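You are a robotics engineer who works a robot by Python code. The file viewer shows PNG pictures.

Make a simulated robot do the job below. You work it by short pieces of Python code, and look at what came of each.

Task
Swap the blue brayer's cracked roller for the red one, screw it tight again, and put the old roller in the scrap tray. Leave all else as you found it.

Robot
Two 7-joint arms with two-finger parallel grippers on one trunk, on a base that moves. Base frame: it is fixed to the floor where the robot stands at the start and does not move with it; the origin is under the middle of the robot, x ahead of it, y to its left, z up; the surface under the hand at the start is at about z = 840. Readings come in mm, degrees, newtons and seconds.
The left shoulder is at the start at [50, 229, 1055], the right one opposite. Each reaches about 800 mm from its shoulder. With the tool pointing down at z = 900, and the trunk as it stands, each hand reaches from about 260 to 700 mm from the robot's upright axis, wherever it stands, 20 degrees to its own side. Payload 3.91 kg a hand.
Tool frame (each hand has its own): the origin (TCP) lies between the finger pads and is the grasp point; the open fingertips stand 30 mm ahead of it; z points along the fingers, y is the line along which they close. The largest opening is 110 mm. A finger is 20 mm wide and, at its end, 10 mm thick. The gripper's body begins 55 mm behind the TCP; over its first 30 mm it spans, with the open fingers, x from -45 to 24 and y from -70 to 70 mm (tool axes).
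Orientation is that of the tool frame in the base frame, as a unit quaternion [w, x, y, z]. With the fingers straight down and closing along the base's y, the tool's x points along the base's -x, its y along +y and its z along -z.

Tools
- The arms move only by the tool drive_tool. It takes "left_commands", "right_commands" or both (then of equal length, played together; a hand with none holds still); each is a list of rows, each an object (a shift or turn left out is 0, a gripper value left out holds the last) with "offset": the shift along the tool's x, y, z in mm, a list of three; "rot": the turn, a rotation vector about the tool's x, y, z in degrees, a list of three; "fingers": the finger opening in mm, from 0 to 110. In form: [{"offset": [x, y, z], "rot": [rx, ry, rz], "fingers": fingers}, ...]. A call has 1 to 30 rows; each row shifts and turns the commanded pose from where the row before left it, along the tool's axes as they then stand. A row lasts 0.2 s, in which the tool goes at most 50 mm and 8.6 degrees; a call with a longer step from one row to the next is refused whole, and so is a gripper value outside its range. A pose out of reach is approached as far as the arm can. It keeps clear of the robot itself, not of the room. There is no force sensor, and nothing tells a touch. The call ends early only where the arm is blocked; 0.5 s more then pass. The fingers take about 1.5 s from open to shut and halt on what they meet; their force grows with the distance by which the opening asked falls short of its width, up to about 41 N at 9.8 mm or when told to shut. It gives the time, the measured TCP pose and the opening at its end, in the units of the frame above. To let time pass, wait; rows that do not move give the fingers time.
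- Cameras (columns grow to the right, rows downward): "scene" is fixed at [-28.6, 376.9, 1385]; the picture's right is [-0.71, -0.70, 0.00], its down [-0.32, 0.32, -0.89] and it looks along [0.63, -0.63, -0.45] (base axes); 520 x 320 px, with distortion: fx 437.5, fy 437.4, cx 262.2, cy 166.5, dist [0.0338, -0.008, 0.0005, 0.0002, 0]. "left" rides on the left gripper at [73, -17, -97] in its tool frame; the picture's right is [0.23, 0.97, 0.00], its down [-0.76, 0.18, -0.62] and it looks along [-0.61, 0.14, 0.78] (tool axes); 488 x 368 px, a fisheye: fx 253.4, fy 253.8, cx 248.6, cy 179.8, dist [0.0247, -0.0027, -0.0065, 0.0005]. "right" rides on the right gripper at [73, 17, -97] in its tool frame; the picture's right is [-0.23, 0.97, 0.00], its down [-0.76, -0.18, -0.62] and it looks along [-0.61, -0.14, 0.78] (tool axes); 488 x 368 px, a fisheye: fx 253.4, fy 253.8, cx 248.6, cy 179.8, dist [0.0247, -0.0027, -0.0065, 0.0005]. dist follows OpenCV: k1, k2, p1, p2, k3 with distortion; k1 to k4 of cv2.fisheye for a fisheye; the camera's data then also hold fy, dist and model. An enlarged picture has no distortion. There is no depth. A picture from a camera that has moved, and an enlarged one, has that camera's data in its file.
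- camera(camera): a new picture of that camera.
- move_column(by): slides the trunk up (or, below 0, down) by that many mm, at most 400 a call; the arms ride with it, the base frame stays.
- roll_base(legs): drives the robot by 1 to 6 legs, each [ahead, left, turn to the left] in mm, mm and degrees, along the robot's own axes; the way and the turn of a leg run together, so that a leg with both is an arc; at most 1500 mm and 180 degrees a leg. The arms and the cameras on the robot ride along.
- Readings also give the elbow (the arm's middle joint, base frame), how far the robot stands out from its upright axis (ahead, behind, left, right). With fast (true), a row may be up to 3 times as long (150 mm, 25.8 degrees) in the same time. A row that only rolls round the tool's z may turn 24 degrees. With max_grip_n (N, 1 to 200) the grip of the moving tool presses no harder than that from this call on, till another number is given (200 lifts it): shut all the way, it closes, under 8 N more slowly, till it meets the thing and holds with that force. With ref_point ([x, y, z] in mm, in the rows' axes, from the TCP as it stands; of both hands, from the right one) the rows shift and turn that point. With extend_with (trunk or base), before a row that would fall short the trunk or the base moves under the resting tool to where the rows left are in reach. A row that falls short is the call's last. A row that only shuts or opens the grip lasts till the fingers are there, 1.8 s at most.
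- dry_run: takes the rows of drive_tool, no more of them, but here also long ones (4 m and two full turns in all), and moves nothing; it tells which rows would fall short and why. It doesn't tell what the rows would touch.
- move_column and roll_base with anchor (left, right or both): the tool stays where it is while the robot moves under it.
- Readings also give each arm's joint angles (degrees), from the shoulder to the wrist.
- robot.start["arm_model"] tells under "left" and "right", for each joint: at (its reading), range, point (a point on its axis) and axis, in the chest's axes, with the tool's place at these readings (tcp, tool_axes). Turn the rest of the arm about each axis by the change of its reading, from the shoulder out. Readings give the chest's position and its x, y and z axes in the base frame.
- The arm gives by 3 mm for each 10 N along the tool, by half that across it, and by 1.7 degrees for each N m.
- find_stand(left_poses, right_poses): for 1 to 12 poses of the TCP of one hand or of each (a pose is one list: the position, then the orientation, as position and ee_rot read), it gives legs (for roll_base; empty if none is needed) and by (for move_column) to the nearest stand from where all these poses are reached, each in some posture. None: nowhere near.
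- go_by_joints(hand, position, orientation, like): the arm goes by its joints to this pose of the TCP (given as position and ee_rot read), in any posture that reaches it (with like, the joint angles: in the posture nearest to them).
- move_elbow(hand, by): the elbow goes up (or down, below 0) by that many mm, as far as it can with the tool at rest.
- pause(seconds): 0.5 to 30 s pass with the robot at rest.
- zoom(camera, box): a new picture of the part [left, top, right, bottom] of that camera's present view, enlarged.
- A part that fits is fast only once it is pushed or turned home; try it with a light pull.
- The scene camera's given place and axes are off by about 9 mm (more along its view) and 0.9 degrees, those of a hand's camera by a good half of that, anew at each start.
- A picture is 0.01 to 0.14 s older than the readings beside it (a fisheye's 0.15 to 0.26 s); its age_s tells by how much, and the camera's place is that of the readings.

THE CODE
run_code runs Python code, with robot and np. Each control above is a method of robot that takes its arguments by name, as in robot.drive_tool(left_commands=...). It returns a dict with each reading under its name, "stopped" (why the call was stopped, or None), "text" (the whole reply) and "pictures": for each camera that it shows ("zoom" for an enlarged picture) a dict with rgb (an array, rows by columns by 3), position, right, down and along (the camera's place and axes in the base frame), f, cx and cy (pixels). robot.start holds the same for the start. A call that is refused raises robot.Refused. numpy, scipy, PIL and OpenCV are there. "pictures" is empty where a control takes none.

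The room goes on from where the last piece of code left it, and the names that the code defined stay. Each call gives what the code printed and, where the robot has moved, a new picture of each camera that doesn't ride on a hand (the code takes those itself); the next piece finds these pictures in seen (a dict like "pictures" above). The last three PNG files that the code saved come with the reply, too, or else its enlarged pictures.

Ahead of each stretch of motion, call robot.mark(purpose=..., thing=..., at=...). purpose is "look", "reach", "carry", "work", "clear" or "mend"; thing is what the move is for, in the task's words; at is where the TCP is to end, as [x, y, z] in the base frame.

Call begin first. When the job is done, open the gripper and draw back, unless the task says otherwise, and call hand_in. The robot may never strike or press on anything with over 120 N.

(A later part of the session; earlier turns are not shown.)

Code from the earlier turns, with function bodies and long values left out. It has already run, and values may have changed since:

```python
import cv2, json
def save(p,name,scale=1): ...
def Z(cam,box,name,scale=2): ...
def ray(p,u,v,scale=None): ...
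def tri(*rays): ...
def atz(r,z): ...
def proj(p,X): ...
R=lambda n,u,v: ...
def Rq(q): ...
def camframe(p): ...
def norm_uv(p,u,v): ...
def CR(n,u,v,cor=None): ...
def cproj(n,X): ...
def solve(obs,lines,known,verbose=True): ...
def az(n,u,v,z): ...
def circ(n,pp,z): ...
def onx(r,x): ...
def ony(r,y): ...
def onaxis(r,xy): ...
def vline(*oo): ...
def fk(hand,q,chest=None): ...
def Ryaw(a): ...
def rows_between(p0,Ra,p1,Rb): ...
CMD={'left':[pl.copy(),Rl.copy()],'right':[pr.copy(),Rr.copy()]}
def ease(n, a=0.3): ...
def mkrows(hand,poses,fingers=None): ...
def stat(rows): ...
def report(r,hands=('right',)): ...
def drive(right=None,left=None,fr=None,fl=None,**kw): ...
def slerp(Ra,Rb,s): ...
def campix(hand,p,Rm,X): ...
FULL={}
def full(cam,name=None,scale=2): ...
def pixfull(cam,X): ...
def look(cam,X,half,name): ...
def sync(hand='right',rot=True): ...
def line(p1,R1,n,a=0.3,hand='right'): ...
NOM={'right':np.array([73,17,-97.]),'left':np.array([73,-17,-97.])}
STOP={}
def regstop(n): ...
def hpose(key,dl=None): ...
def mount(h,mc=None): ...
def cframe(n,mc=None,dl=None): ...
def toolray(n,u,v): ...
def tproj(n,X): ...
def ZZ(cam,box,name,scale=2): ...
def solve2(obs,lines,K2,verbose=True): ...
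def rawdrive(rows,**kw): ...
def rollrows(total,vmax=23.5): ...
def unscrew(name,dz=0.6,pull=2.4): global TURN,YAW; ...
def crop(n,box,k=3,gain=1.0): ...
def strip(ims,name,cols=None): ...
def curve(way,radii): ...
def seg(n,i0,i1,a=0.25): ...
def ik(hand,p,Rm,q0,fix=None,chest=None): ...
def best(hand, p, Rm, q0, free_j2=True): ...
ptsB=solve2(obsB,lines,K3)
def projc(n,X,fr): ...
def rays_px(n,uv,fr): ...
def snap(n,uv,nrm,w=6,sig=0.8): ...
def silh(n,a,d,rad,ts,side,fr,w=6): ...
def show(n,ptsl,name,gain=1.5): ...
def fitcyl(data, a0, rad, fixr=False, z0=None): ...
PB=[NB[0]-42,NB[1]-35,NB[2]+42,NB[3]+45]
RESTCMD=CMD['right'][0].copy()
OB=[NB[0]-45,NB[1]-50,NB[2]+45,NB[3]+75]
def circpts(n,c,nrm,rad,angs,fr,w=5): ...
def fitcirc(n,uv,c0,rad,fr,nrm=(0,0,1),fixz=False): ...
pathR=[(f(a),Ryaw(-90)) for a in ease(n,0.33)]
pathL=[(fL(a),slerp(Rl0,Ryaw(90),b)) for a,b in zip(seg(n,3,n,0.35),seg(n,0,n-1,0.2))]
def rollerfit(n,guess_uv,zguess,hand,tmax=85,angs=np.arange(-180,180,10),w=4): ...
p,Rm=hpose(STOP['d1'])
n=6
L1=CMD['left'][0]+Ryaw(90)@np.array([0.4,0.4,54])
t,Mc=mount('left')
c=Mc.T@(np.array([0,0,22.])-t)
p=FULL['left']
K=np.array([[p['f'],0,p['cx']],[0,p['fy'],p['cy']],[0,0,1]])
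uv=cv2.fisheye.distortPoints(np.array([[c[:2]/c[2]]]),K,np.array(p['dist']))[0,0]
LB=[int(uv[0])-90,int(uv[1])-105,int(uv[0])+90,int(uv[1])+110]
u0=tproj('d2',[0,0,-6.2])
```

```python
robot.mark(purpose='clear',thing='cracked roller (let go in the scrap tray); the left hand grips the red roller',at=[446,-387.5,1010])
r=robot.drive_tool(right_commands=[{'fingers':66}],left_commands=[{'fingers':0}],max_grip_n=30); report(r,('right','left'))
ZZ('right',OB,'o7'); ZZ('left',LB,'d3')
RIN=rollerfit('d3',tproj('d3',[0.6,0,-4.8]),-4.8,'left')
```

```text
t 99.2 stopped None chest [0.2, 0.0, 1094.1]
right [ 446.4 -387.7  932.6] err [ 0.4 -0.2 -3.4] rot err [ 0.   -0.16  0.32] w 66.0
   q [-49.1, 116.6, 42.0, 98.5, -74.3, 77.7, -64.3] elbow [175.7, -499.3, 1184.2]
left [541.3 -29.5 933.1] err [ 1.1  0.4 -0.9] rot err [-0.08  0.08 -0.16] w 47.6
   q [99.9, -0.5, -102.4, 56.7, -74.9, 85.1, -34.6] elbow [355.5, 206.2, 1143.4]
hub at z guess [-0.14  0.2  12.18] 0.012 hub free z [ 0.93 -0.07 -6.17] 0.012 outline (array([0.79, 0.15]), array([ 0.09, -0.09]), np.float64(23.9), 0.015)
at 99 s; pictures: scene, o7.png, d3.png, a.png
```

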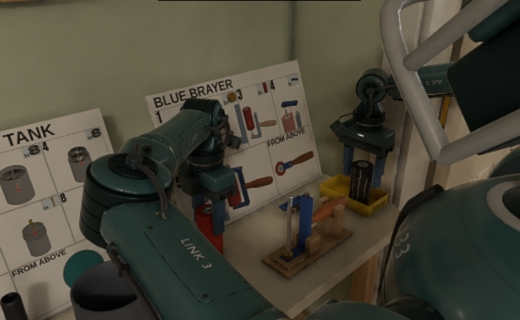

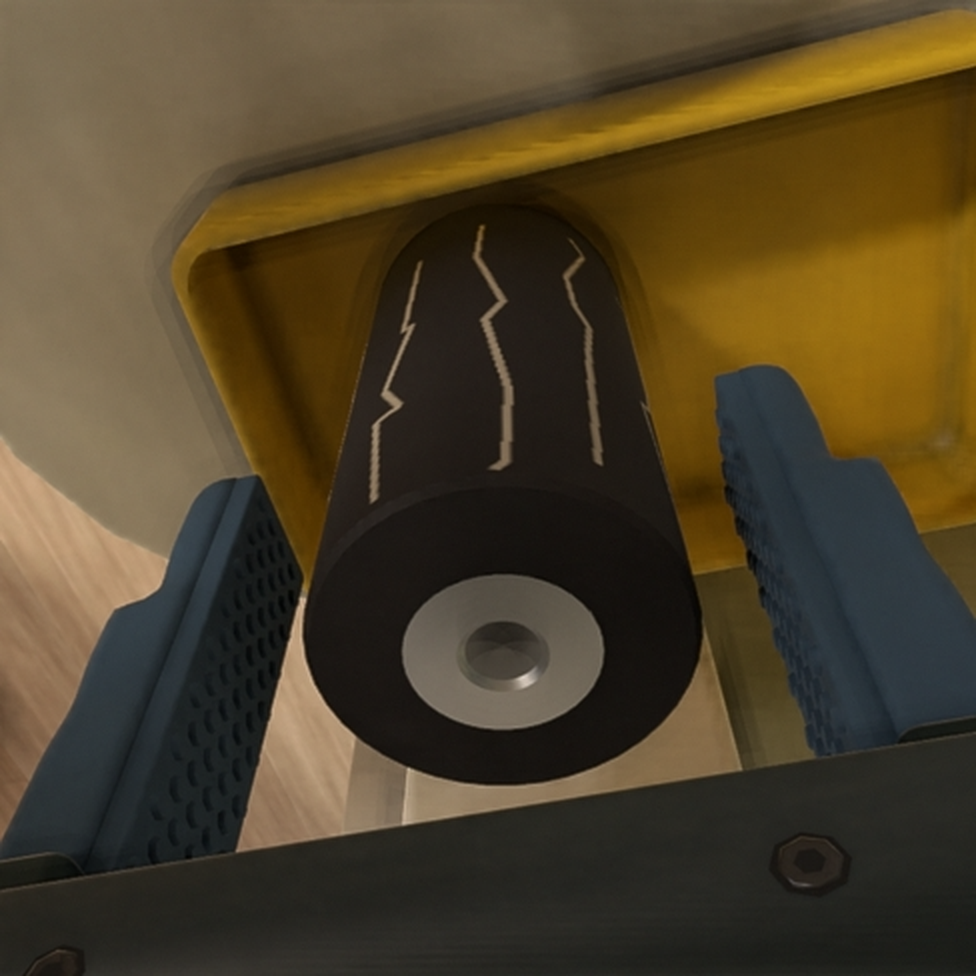

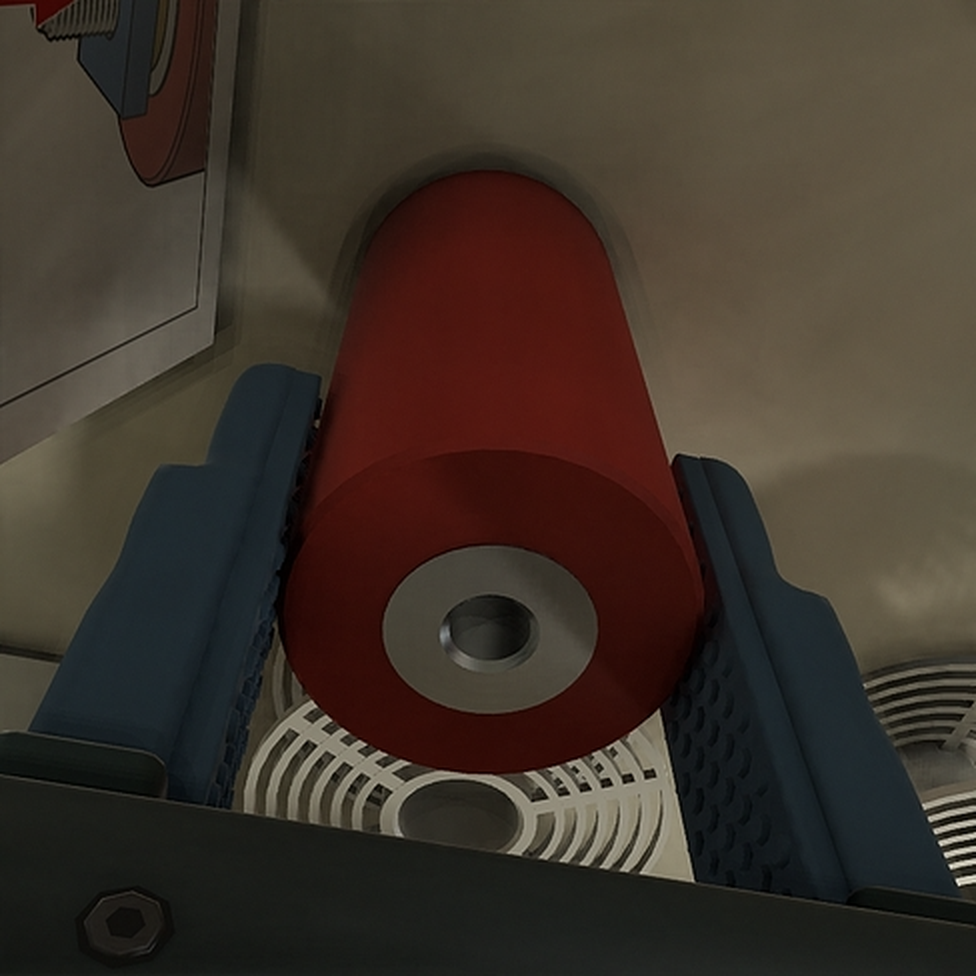

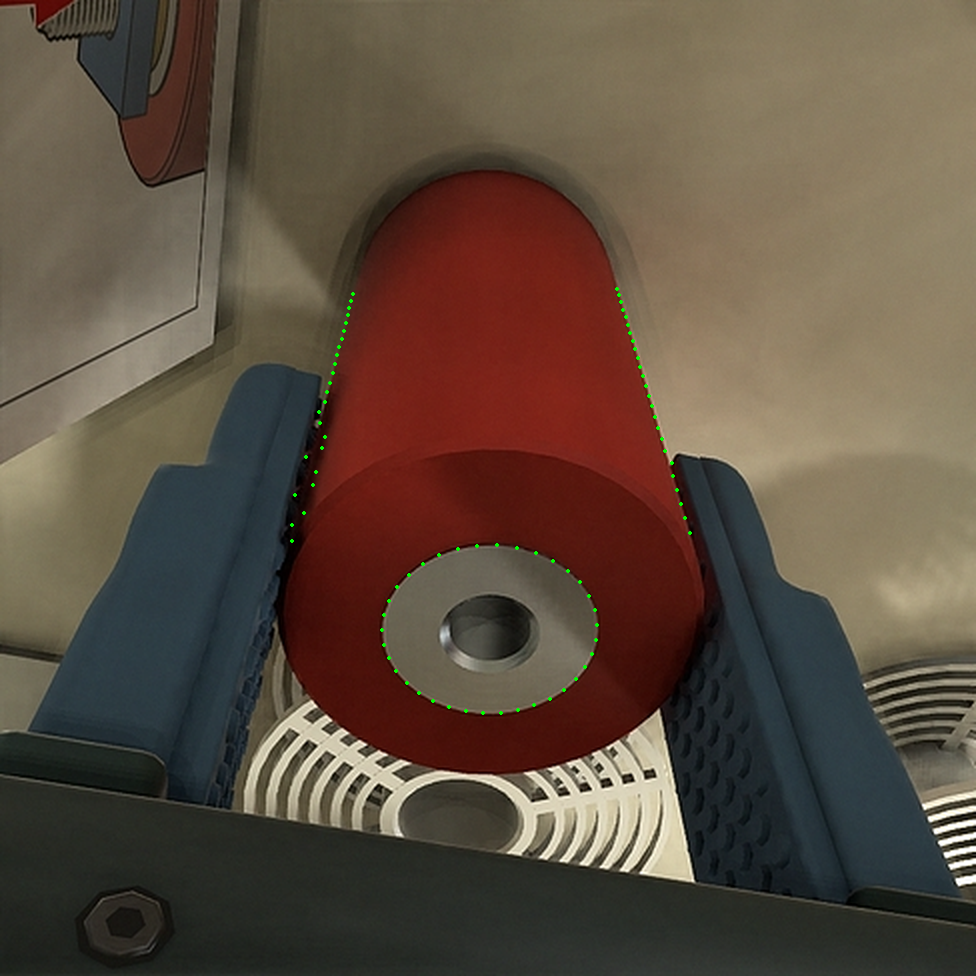

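```python
n=23
p0=CMD['right'][0]; RH=np.array([538.3,-260.3,918])
f,L=curve([p0,[446,-387.5,1016],[538.3,-260.3,1010],RH],[(30,40),(55,55)])
pathR=[(f(a),Ryaw(-90+90*b)) for a,b in zip(seg(n,0,21,0.25),seg(n,8,23,0.25))]
pl0=CMD['left'][0]; LH=np.array([418.2,-116.8,1094])
fL,LL=curve([pl0,[pl0[0],pl0[1],1102],[440,-101,1102],LH],[(85,65),(15,15)])
pathL=[(fL(a),Ryaw(90)) for a in seg(n,0,n,0.35)]
rowsR,rowsL=mkrows('right',pathR),mkrows('left',pathL)
print(stat(rowsR),stat(rowsL),robot.dry_run(right_commands=rowsR+[{'offset':[0,0,38]}],left_commands=rowsL+[{'offset':[0,0,140]}])['text'])
for a,b in zip(pathR,pathL): 
    corners=np.array([a[0]+a[1]@np.array([x,y,-70]) for x in (-45,24) for y in (-70,70)])
    print(a[0].round(),round(corners[:,1].min()),round(corners[:,0].max()),(a[0]+a[1]@NOM['right']).round(),b[0].round())
```

```text
(23, np.float64(18.8), np.float64(8.0)) (23, np.float64(19.5), np.float64(0.0)) every row is in reach
[ 446. -388.  938.] -432 516 [ 463. -314. 1035.] [540. -30. 935.]
[ 446. -388.  943.] -432 516 [ 463. -314. 1040.] [540. -30. 939.]
[ 446. -388.  952.] -432 516 [ 463. -314. 1049.] [540. -30. 945.]
[ 446. -388.  965.] -432 516 [ 463. -314. 1062.] [540. -30. 953.]
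[ 446. -388.  981.] -432 516 [ 463. -314. 1078.] [540. -30. 964.]
[ 448. -385.  999.] -430 518 [ 465. -312. 1096.] [540. -30. 978.]
[ 455. -374. 1011.] -419 525 [ 472. -301. 1108.] [540. -30. 993.]
[ 466. -360. 1015.] -405 536 [ 483. -287. 1112.] [ 540.  -30. 1011.]
[ 477. -344. 1014.] -391 548 [ 493. -271. 1111.] [ 540.  -30. 1031.]
[ 488. -329. 1013.] -379 561 [ 500. -255. 1110.] [ 538.  -32. 1050.]
[ 499. -314. 1013.] -370 576 [ 504. -239. 1110.] [ 533.  -35. 1069.]
[ 510. -299. 1012.] -362 590 [ 505. -224. 1109.] [ 524.  -41. 1085.]
[ 521. -284. 1007.] -354 603 [ 506. -211. 1104.] [ 511.  -50. 1096.]
[ 530. -272.  997.] -347 613 [ 505. -201. 1094.] [ 496.  -61. 1101.]
[ 536. -264.  981.] -343 618 [ 501. -197. 1078.] [ 480.  -72. 1102.]
[ 538. -261.  963.] -343 618 [ 494. -200. 1060.] [ 466.  -83. 1102.]
[ 538. -260.  947.] -344 614 [ 486. -206. 1044.] [ 453.  -92. 1102.]
[ 538. -260.  934.] -343 609 [ 479. -214. 1031.] [ 442. -100. 1101.]
[ 538. -260.  925.] -340 602 [ 473. -223. 1022.] [ 433. -106. 1099.]
[ 538. -260.  920.] -337 594 [ 469. -231. 1017.] [ 427. -111. 1097.]
[ 538. -260.  918.] -333 588 [ 467. -238. 1015.] [ 422. -114. 1095.]
[ 538. -260.  918.] -331 585 [ 466. -242. 1015.] [ 419. -116. 1094.]
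[ 538. -260.  918.] -330 583 [ 465. -243. 1015.] [ 418. -117. 1094.]
at 99 s; pictures: scene
```

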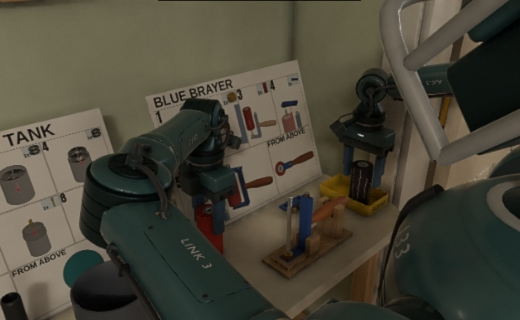

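```python
robot.mark(purpose='carry',thing='red roller (onto the axle)',at=[419,-116.5,954])
r=drive(right=pathR,left=pathL,fr=[None]*10+[70,74,78]+[None]*(n-13)); YAW=0
ZZ('right',PB,'p9')
ZZ('left',LB,'d4'); ZZ('scene',[252,160,332,210],'sd4')
```

```text
t 104.1 stopped None chest [-1.2, -0.6, 1095.1]
right [ 539.8 -259.9  916.4] err [ 1.5  0.4 -1.6] rot err [0.11 0.11 0.34] w 77.7
   q [-66.7, 142.3, 54.1, 80.7, -67.5, 73.4, -146.5] elbow [290.1, -406.3, 1184.7]
left [ 418.8 -114.2 1092.5] err [ 0.6  2.6 -1.5] rot err [ 0.    0.   -0.16] w 47.6
   q [117.7, -8.3, -91.1, 64.0, -63.0, 97.2, -16.3] elbow [321.4, 166.3, 1235.4]
at 104 s; pictures: scene, p9.png, d4.png, sd4.png
```

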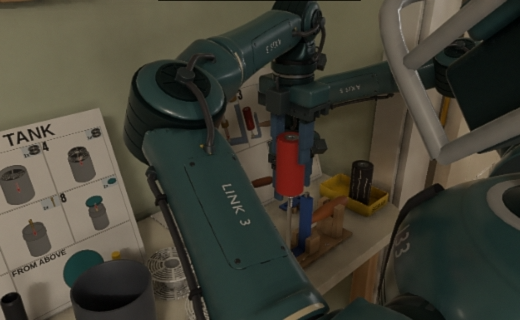

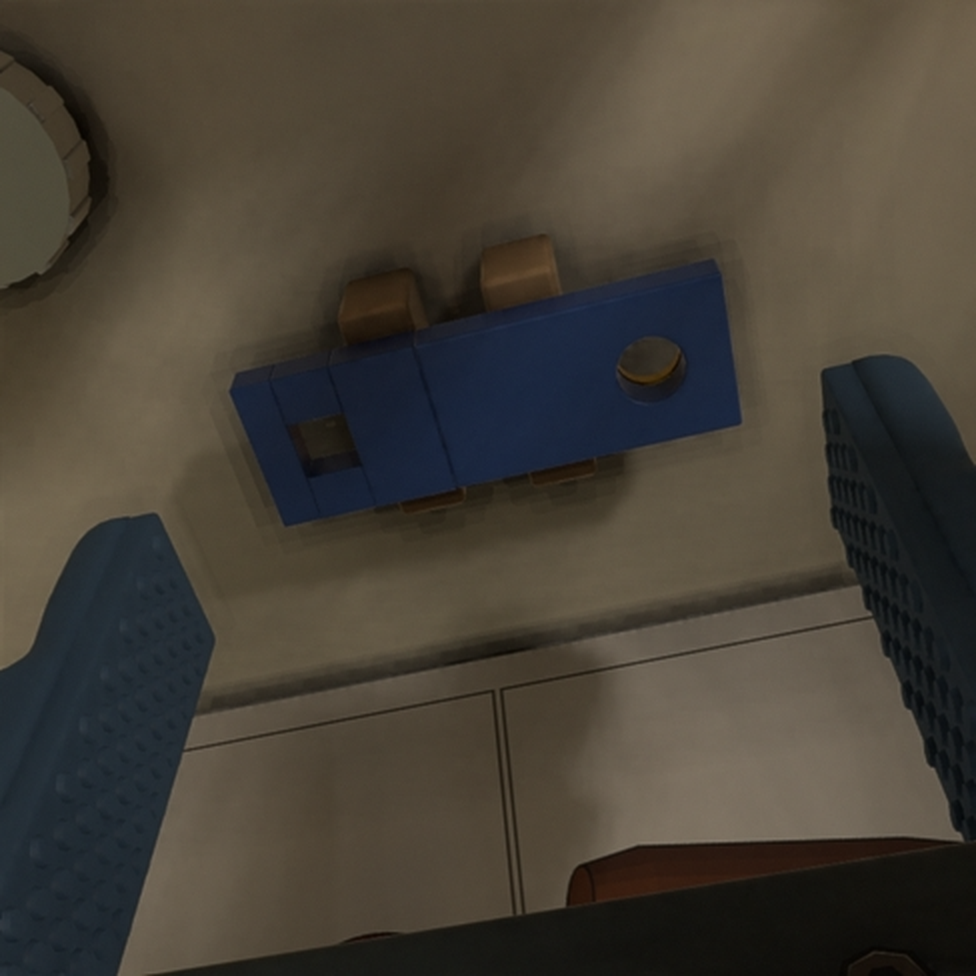

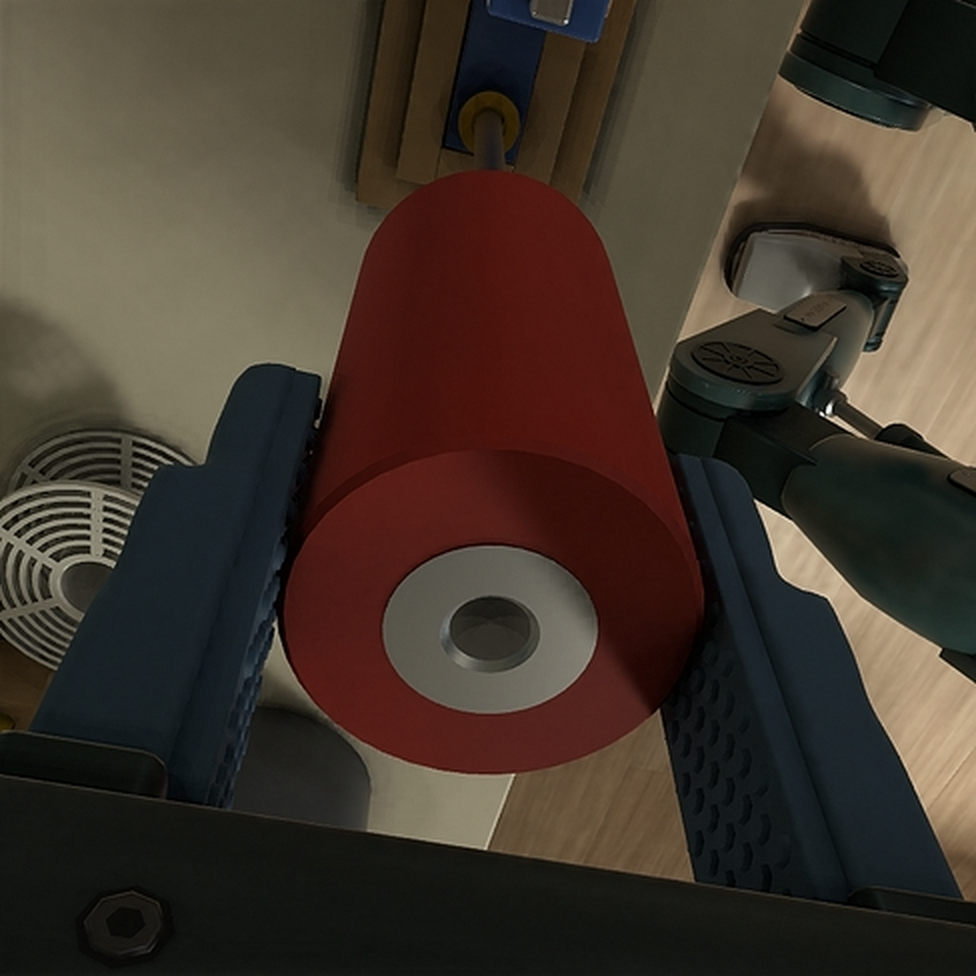

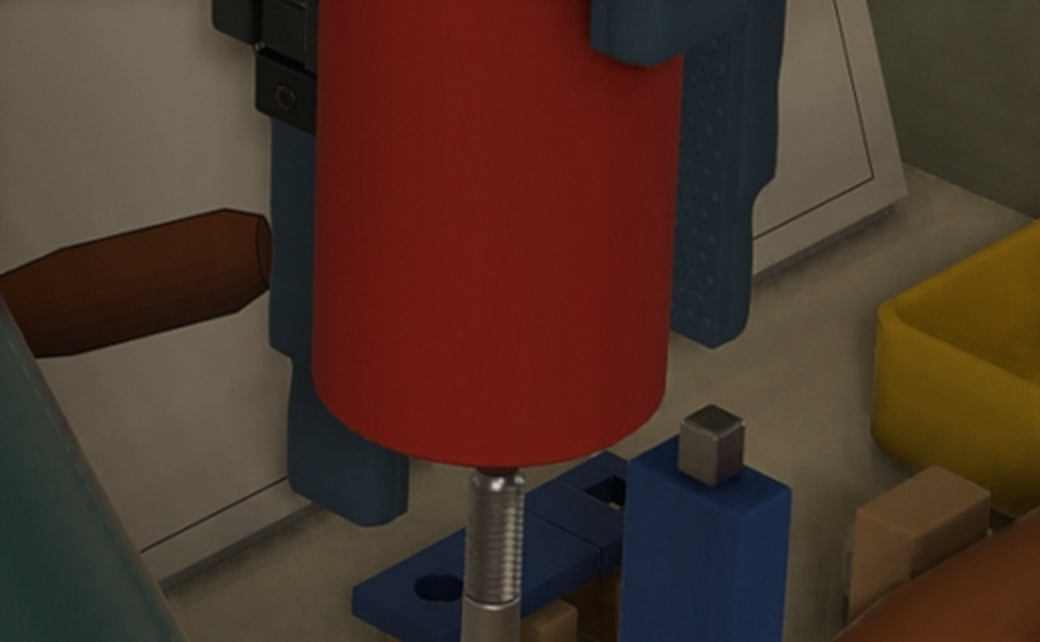

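```python
ZZ('left',[LB[0]+50,0,LB[2]-40,90],'d4z')
fr=cframe('sd4')
def sceneoff(n,axy,zr,za,rad=23.9):
    fr=cframe(n); out=[]; ll=[]
    for (z0,z1),rd,w in ((zr,rad,9),(za,4.0,4)):
        res=[]
        for sd in (-1,1):
            uv=silh(n,np.array([*axy,0.]),[0,0,1],rd,np.linspace(z0,z1,15),sd,fr,w=w); ll.append(uv)
            d=rays_px(n,uv,fr); nn=np.c_[d[:,1],-d[:,0]]; nn/=np.linalg.norm(nn,axis=1)[:,None]
            res.append(np.median(nn@(fr[0][:2]-np.array(axy))))
        out.append((np.mean(res),abs(res[0]-res[1])))
    show(n,ll,'b.png'); return out,nn[0]
print(sceneoff('sd4',(419.2,-116.6),(1002,1020),(958,982)))
```

```text
([(np.float64(-0.7569038511309607), np.float64(48.04571386405674)), (np.float64(0.6163518374814987), np.float64(7.930770289636938))], array([-0.75, -0.66]))
at 104 s; pictures: d4z.png, b.png
```

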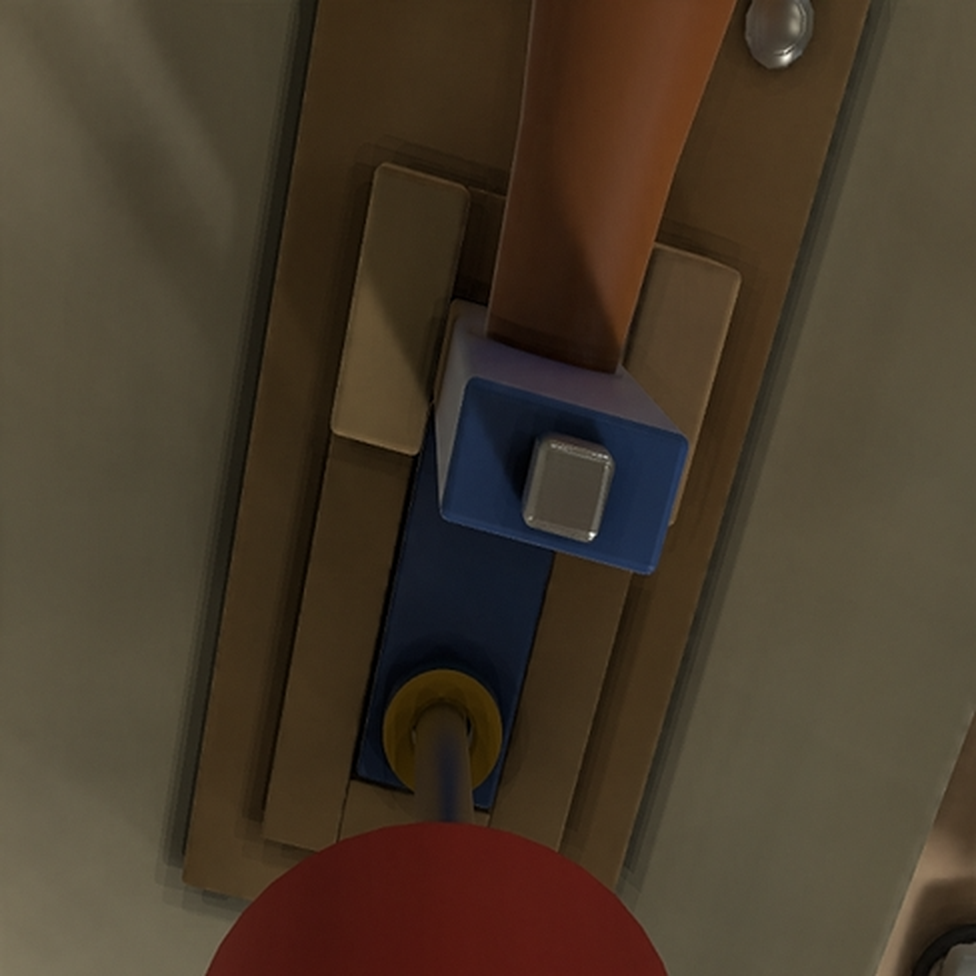

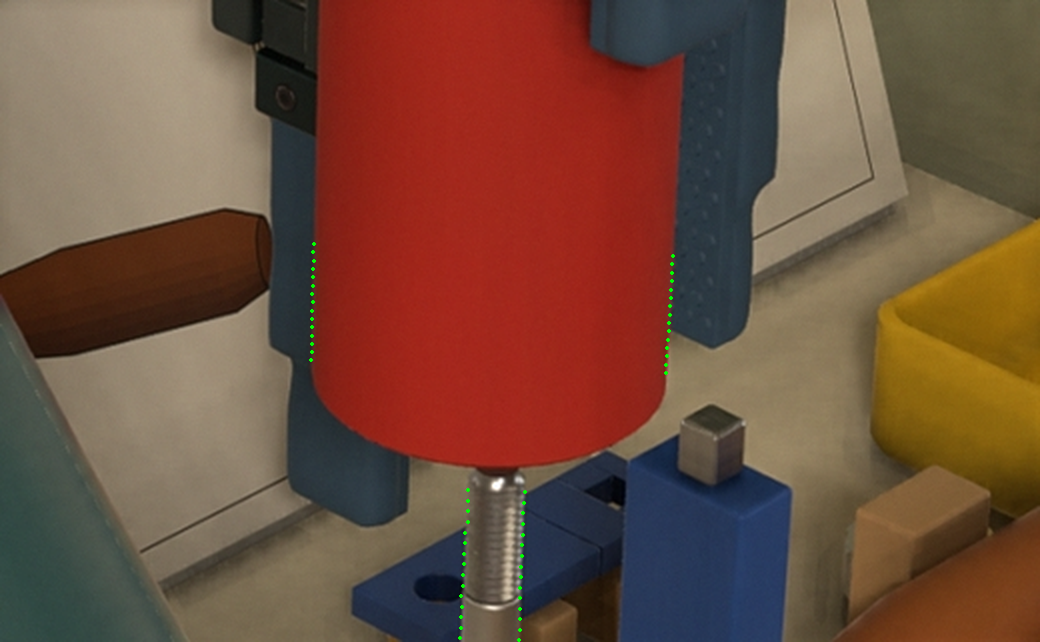

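```python
p,Rm=hpose(STOP['d4']); print(p)
zt=p[2]
peg=atz(toolray('d4z',569,489),zt-974.2); sp=atz(toolray('d4z',442.5,733),zt-860); print('peg',peg,'spacer',sp)
post=[atz(toolray('d4z',u,v),zt-965.5) for u,v in [(466,374),(691,435),(655,575),(439,518)]]; print(post,np.mean(post,0))
fr=mount('left')
uv=circpts('d4z',np.array([0.8,0,93.4]),[0,0,1],23.9,np.arange(-50,51,4),fr,w=8)
print('bottom rim',fitcirc('d4z',uv,np.array([0.8,0,93.4]),23.9,fr,fixz=True))
rollerfit('d4',tproj('d4',[0.6,0,-5.6]),-5.6,'left')
show('d4z',[uv],'b.png')
```

```text
[ 418.62 -114.   1092.77]
peg [ 48.27   1.54 118.57] spacer [  1.41   2.09 232.77]
[array([ 54.02,  -9.53, 127.27]), array([ 54.23,  12.36, 127.27]), array([ 42.32,  12.56, 127.27]), array([ 42.16,  -9.24, 127.27])] [ 48.18   1.54 127.27]
bottom rim (array([ 0.25,  0.29, 24.03]), 0.019)
hub at z guess [ 0.48  0.04 12.07] 0.012 hub free z [ 0.89 -0.07 -6.12] 0.012 outline (array([ 1.51, -0.3 ]), array([-0.52,  0.28]), np.float64(23.9), 0.03)
at 104 s; pictures: a.png, b.png
```

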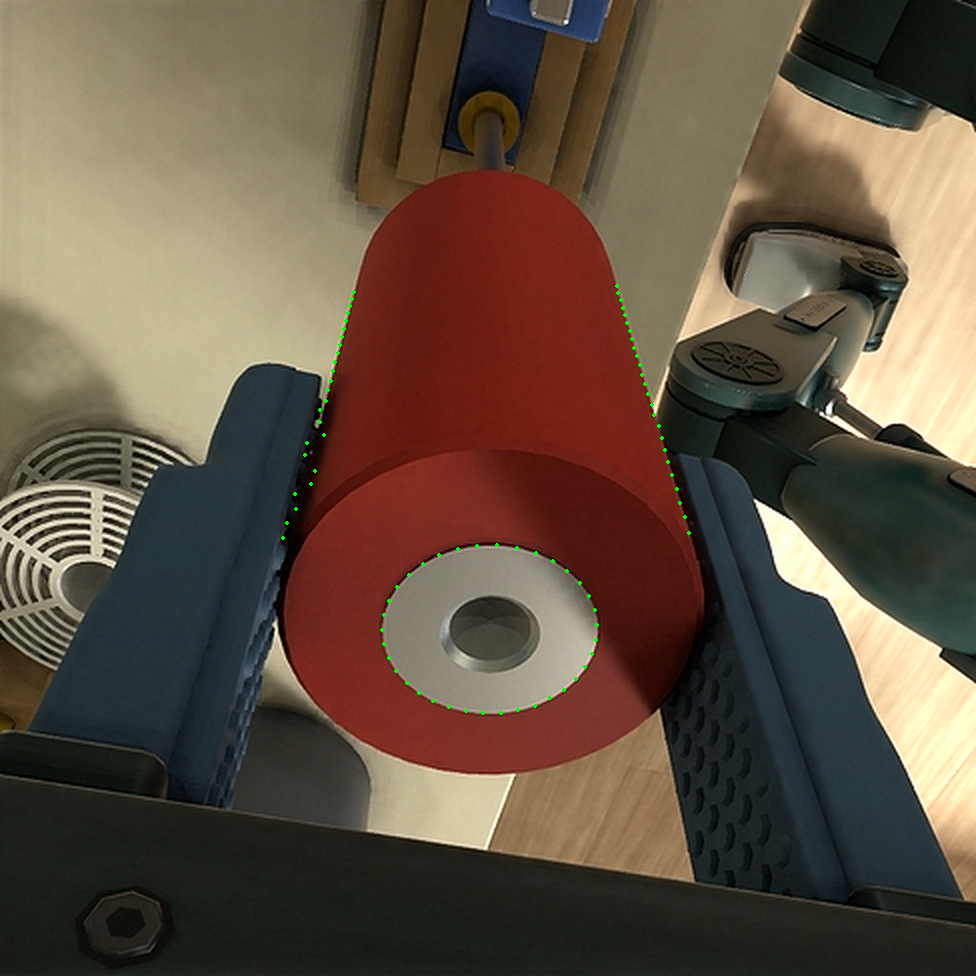

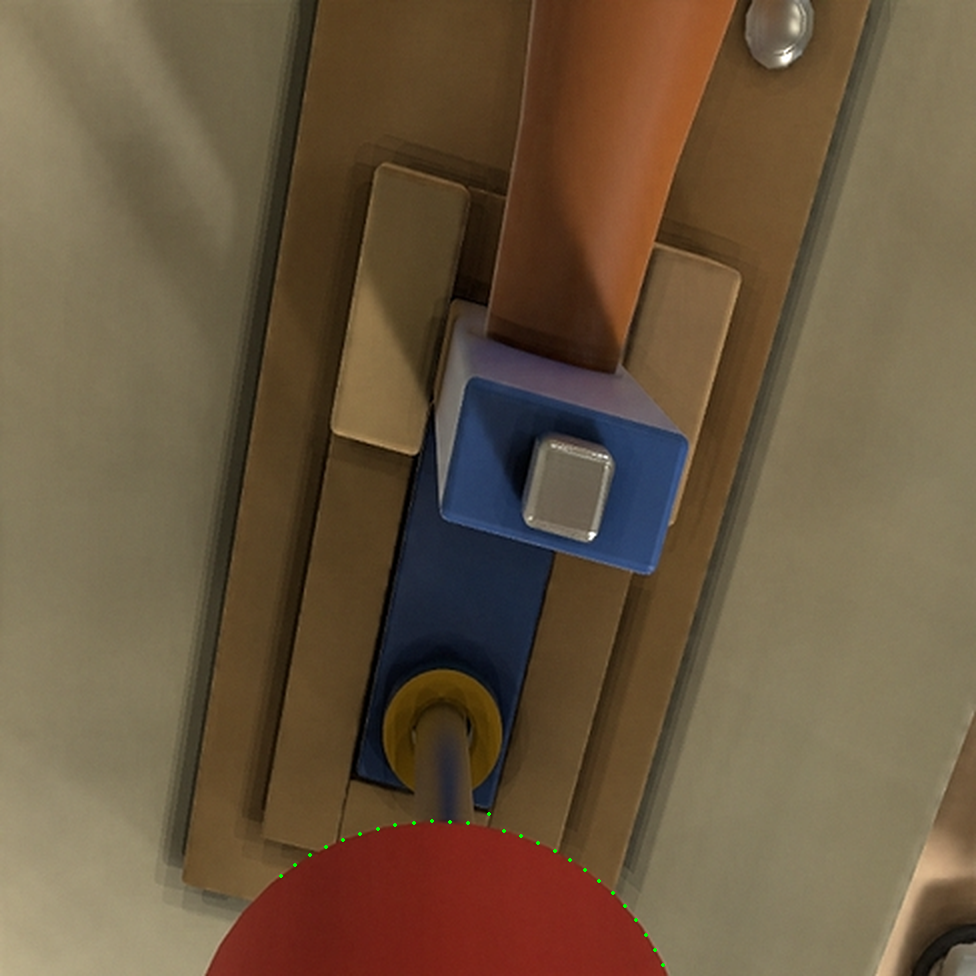

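```python
print('plate now',[atz(toolray('p9',u,v),58.8)[:2] for u,v in [(230,392),(284,527),(721,277),(742,424)]])
print('plate ref',[atz(toolray('p8',u,v),22)[:2] for u,v in [(184,535),(251,681),(777,406),(795,572)]])
n=5
r=drive(right=line(RESTCMD,Ryaw(0),n),left=line(CMD['left'][0]+[-1.0,-1.3,-10],Ryaw(90),n,hand='left'))
ZZ('right',PB,'p10')
ZZ('left',[LB[0]+50,0,LB[2]-40,90],'d5z'); ZZ('scene',[252,160,332,210],'sd5')
print(sceneoff('sd5',(419.2,-116.6),(992,1010),(955,972)))
```

```text
plate now [array([ 10.75, -34.96]), array([-11.24, -34.87]), array([11.23, 32.76]), array([-10.23,  33.09])]
plate ref [array([ 10.11, -34.52]), array([-11.7 , -34.44]), array([10.5 , 33.47]), array([-11.25,  33.53])]
t 105.5 stopped None chest [0.4, -0.9, 1095.9]
right [ 538.3 -259.9  878.8] err [ 0.   0.4 -2.4] rot err [0.11 0.   0.11] w 77.7
   q [-66.8, 145.0, 46.3, 80.8, -64.3, 65.6, -147.5] elbow [296.1, -393.0, 1185.4]
left [ 418.6 -117.6 1082.8] err [ 1.4  0.5 -1.2] rot err [ 0.    0.   -0.16] w 47.6
   q [116.8, -8.2, -91.7, 65.3, -63.5, 95.9, -15.6] elbow [321.2, 165.6, 1233.1]
([(np.float64(0.8269941894284809), np.float64(48.02575127290895)), (np.float64(0.5586159401137583), np.float64(8.079772481208478))], array([-0.75, -0.66]))
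at 106 s; pictures: scene, d5z.png, sd5.png, b.png
```

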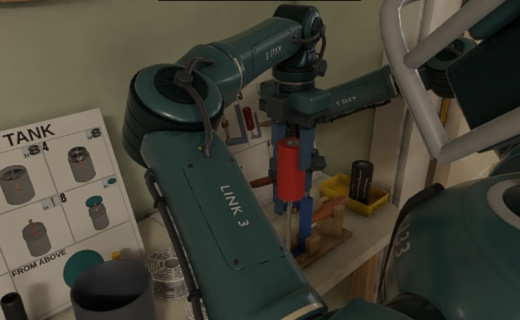

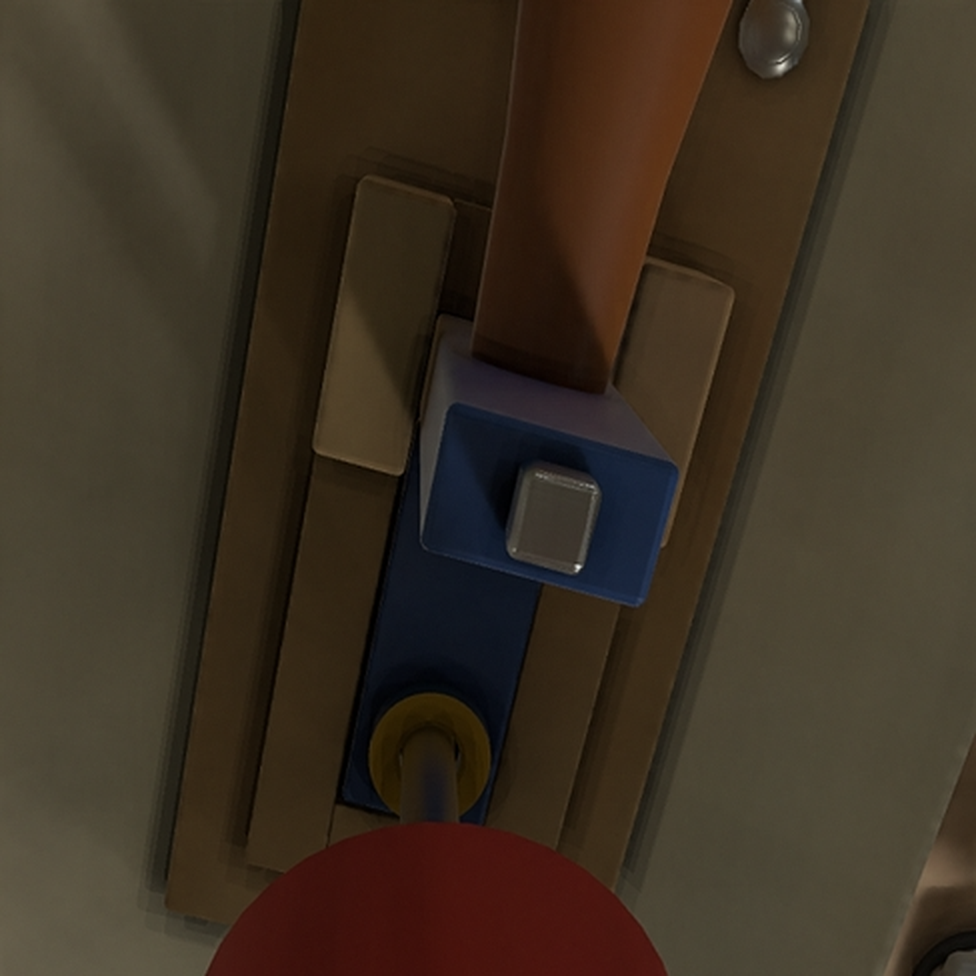

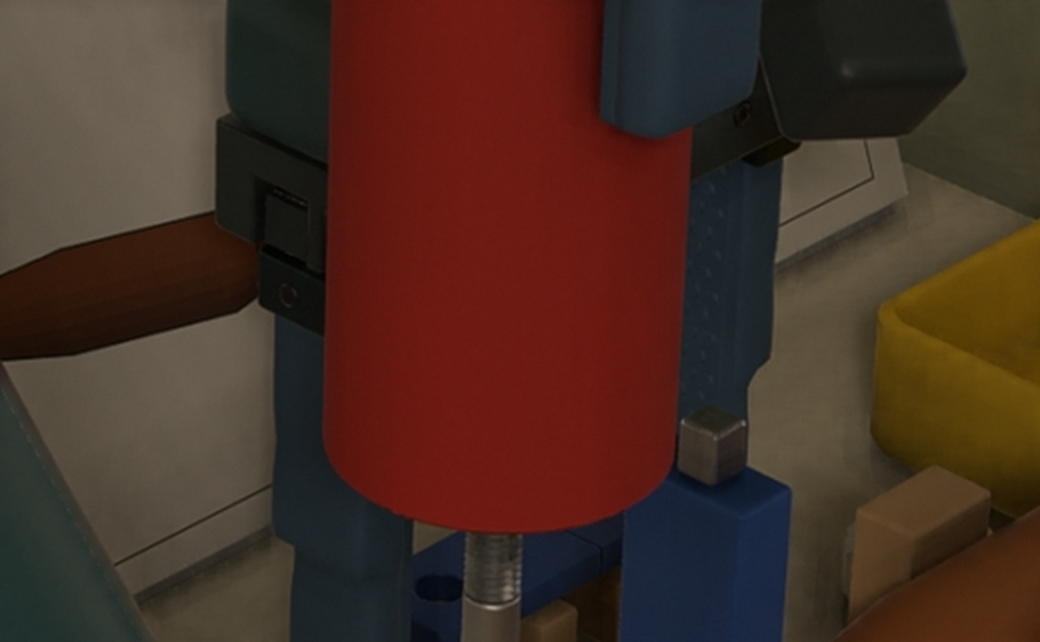

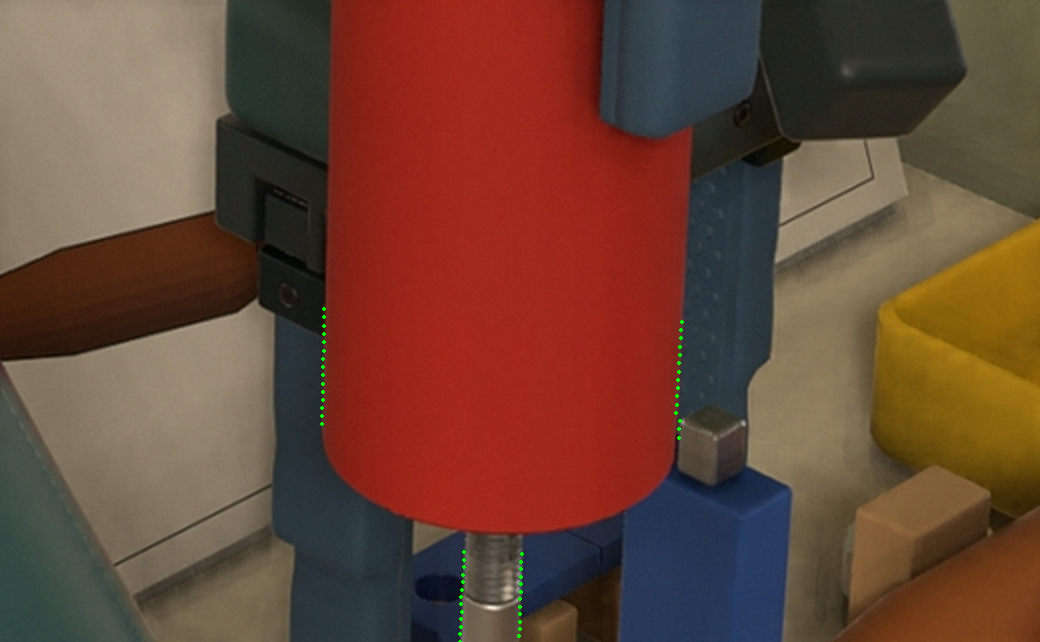

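```python
print('peg',atz(toolray('d5z',554,518),108.6),'spacer',atz(toolray('d5z',430,758),222.8))
r=drive(left=[(CMD['left'][0]+[0,0,-d],Ryaw(90)) for d in np.cumsum([2,3,3,4,5,5,3])])
ZZ('left',LB,'d6'); ZZ('scene',[252,160,332,210],'sd6')
print(sceneoff('sd6',(419.2,-116.6),(975,1000),(955,972))[0][0])
```

```text
peg [ 46.89  -0.06 108.6 ] spacer [ -0.2    0.47 222.8 ]
t 107.2 stopped None chest [0.4, -0.8, 1095.9]
left [ 419.5 -117.  1057.5] err [ 2.3  1.1 -1.5] rot err [0. 0. 0.] w 47.6
   q [114.7, -7.6, -93.1, 68.2, -65.0, 93.3, -14.2] elbow [326.4, 167.9, 1225.5]
(np.float64(1.2987758116858519), np.float64(48.00352621312673))
at 107 s; pictures: scene, d6.png, sd6.png, b.png
```

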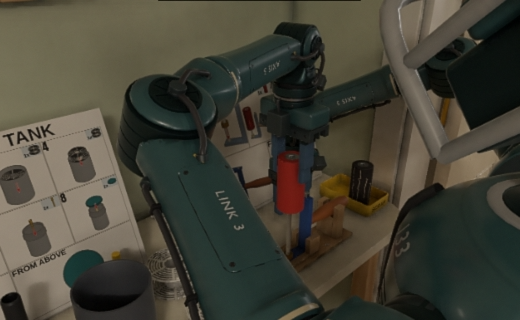

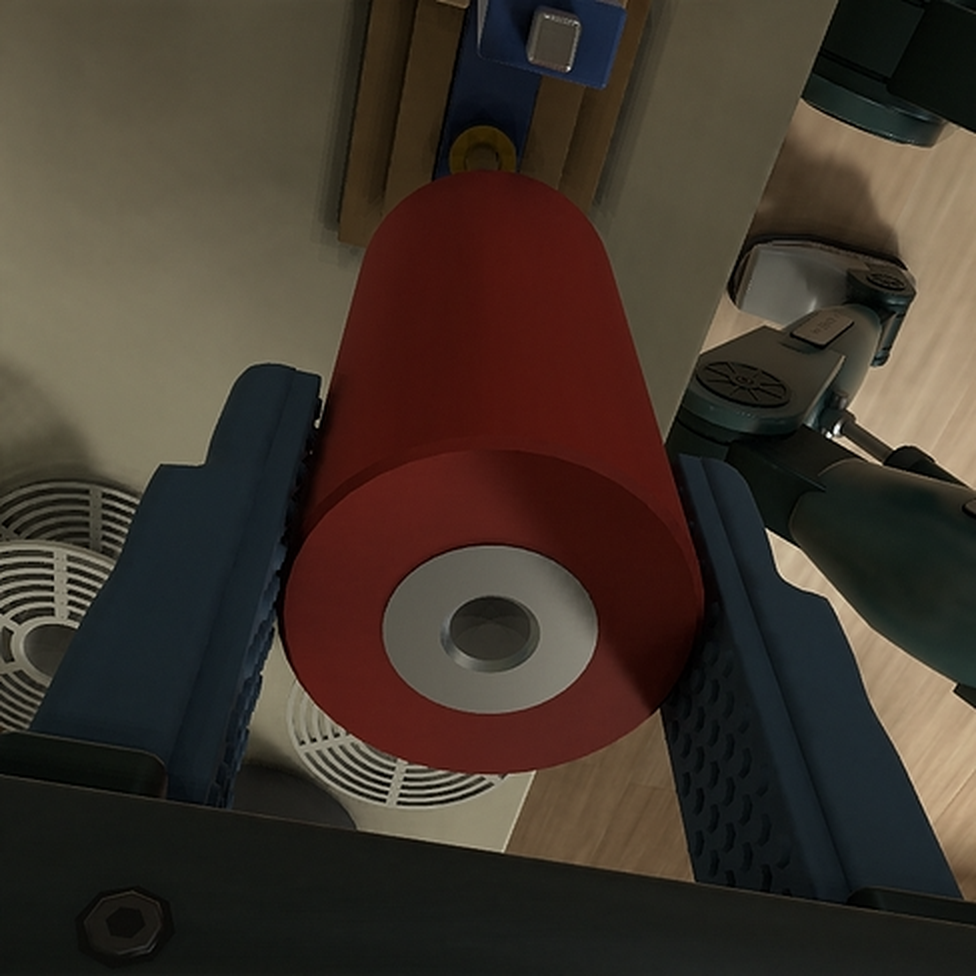

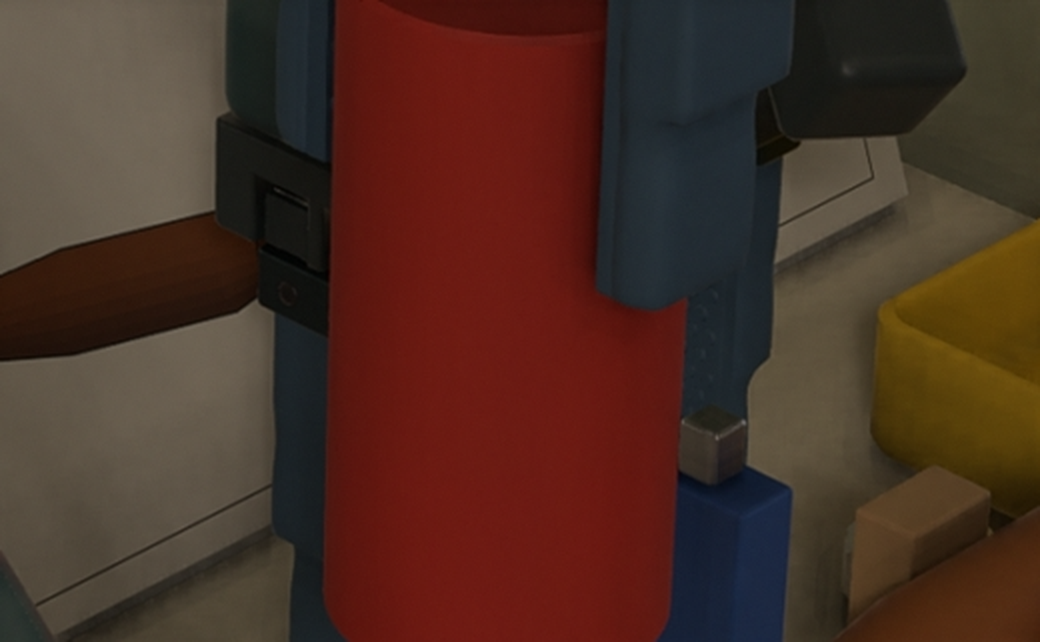

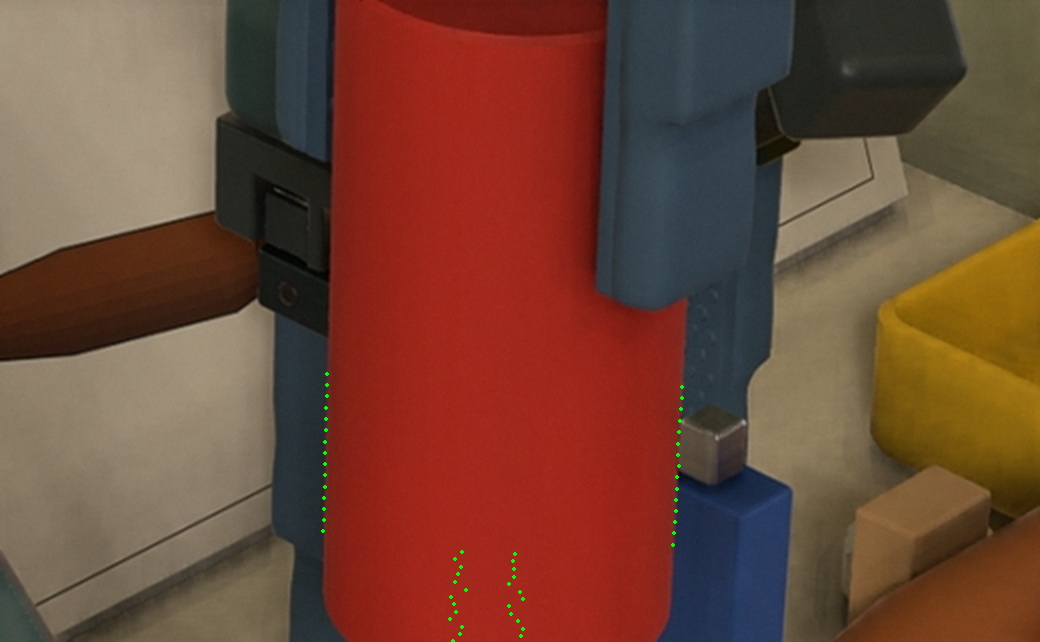

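```python
tg=CMD['left'][0].copy(); tg+=[0.5,0.2,0]; tg[2]=955.8
r=drive(left=line(tg,Ryaw(90),13,0.35,hand='left'))
ZZ('left',LB,'d7'); look('scene',[419,-125,915],62,'sd7')
print(hpose(STOP['d7'])[0])
```

```text
t 110.0 stopped None chest [0.3, -0.8, 1095.9]
left [ 418.8 -116.6  954.7] err [ 1.1  1.3 -1.1] rot err [ 0.    0.   -0.16] w 47.6
   q [105.7, -6.7, -99.8, 75.0, -71.9, 83.1, -10.8] elbow [346.2, 171.7, 1175.8]
[ 418.9  -116.8   954.79]
at 110 s; pictures: scene, d7.png, sd7.png
```

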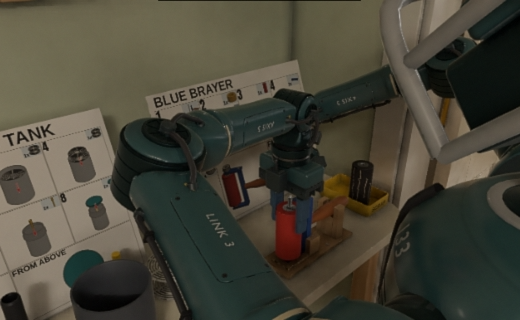

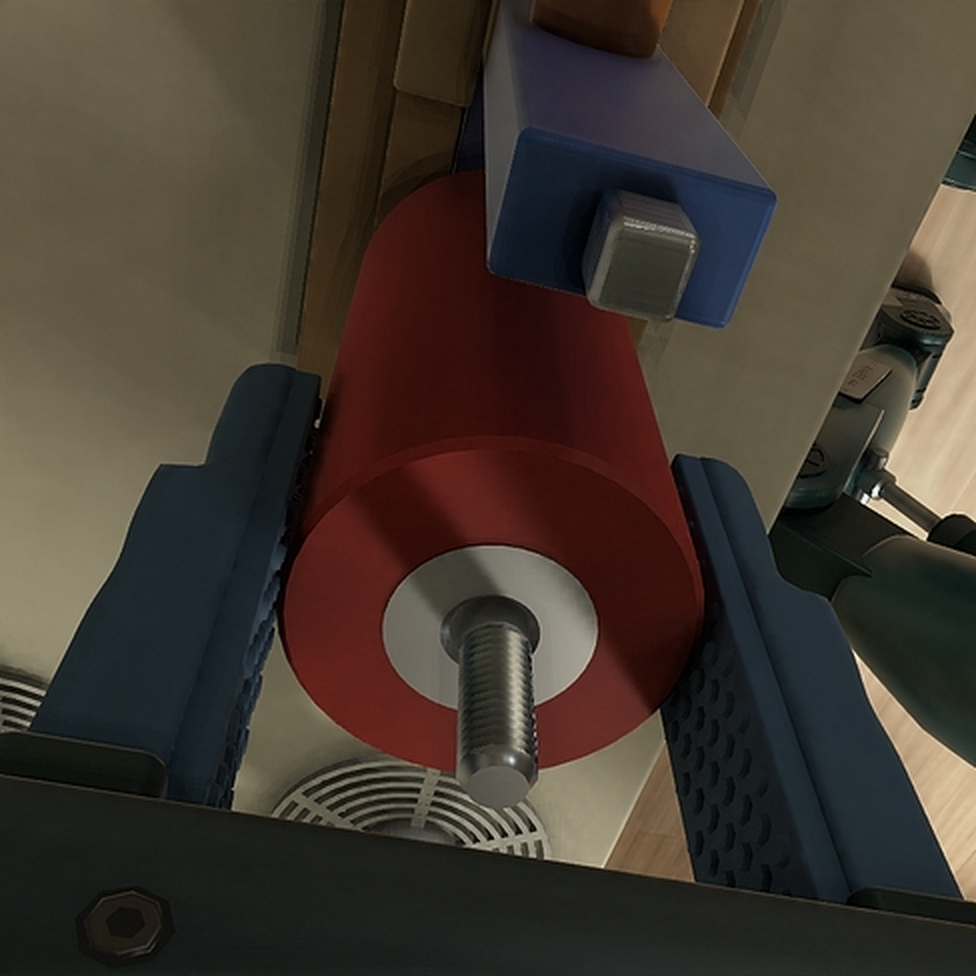

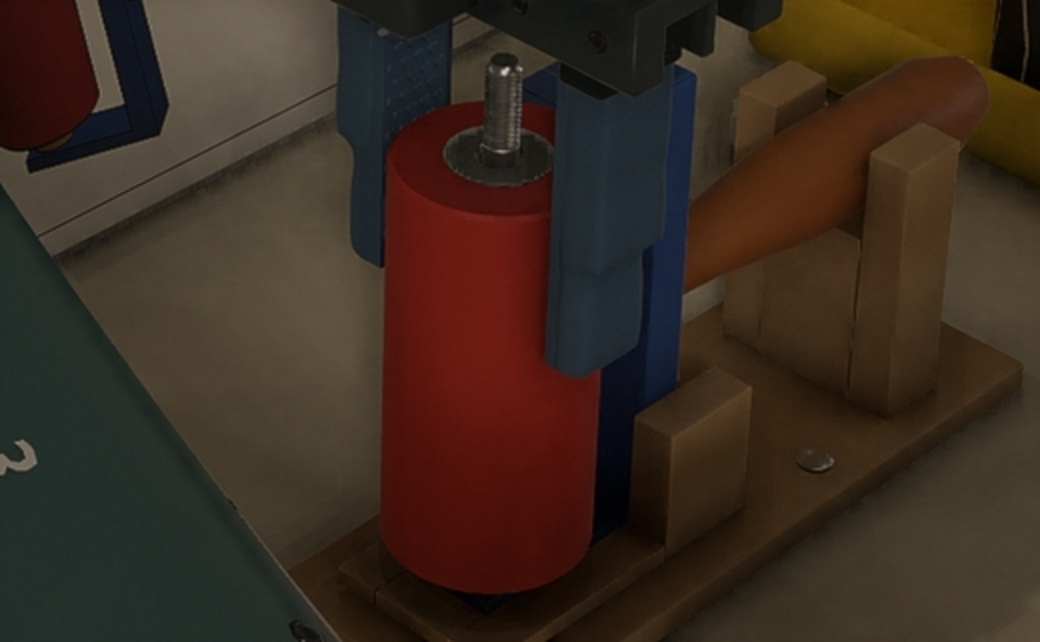

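```python
r=drive(left=[(CMD['left'][0]+[0,0,-1.2],Ryaw(90)),(CMD['left'][0]+[0,0,-1.9],Ryaw(90))])
robot.mark(purpose='clear',thing='red roller',at=[520,185,1150])
r=robot.drive_tool(left_commands=[{'fingers':66}]); report(r,('left',))
look('scene',[419,-125,915],62,'sd8')
ZZ('right',PB,'p10')
strip([crop(n,(360,30,720,640),1,1.6) for n in ('sc1','sd8')],'a.png')
```

```text
t 110.4 stopped None chest [0.1, -0.7, 1096.0]
left [ 418.8 -116.5  954.7] err [1.1 1.4 0.8] rot err [-0.08 -0.08 -0.16] w 47.6
   q [105.6, -6.7, -99.8, 75.0, -71.9, 83.0, -10.8] elbow [346.2, 171.7, 1175.8]
t 111.2 stopped None chest [0.2, -0.8, 1095.9]
left [ 417.5 -117.8  953.7] err [-0.2  0.1 -0.2] rot err [-0.08 -0.08 -0.16] w 66.3
   q [105.5, -6.8, -100.0, 75.2, -72.1, 82.8, -10.6] elbow [345.3, 173.4, 1175.7]
at 111 s; pictures: scene, sd8.png, p10.png, a.png
```

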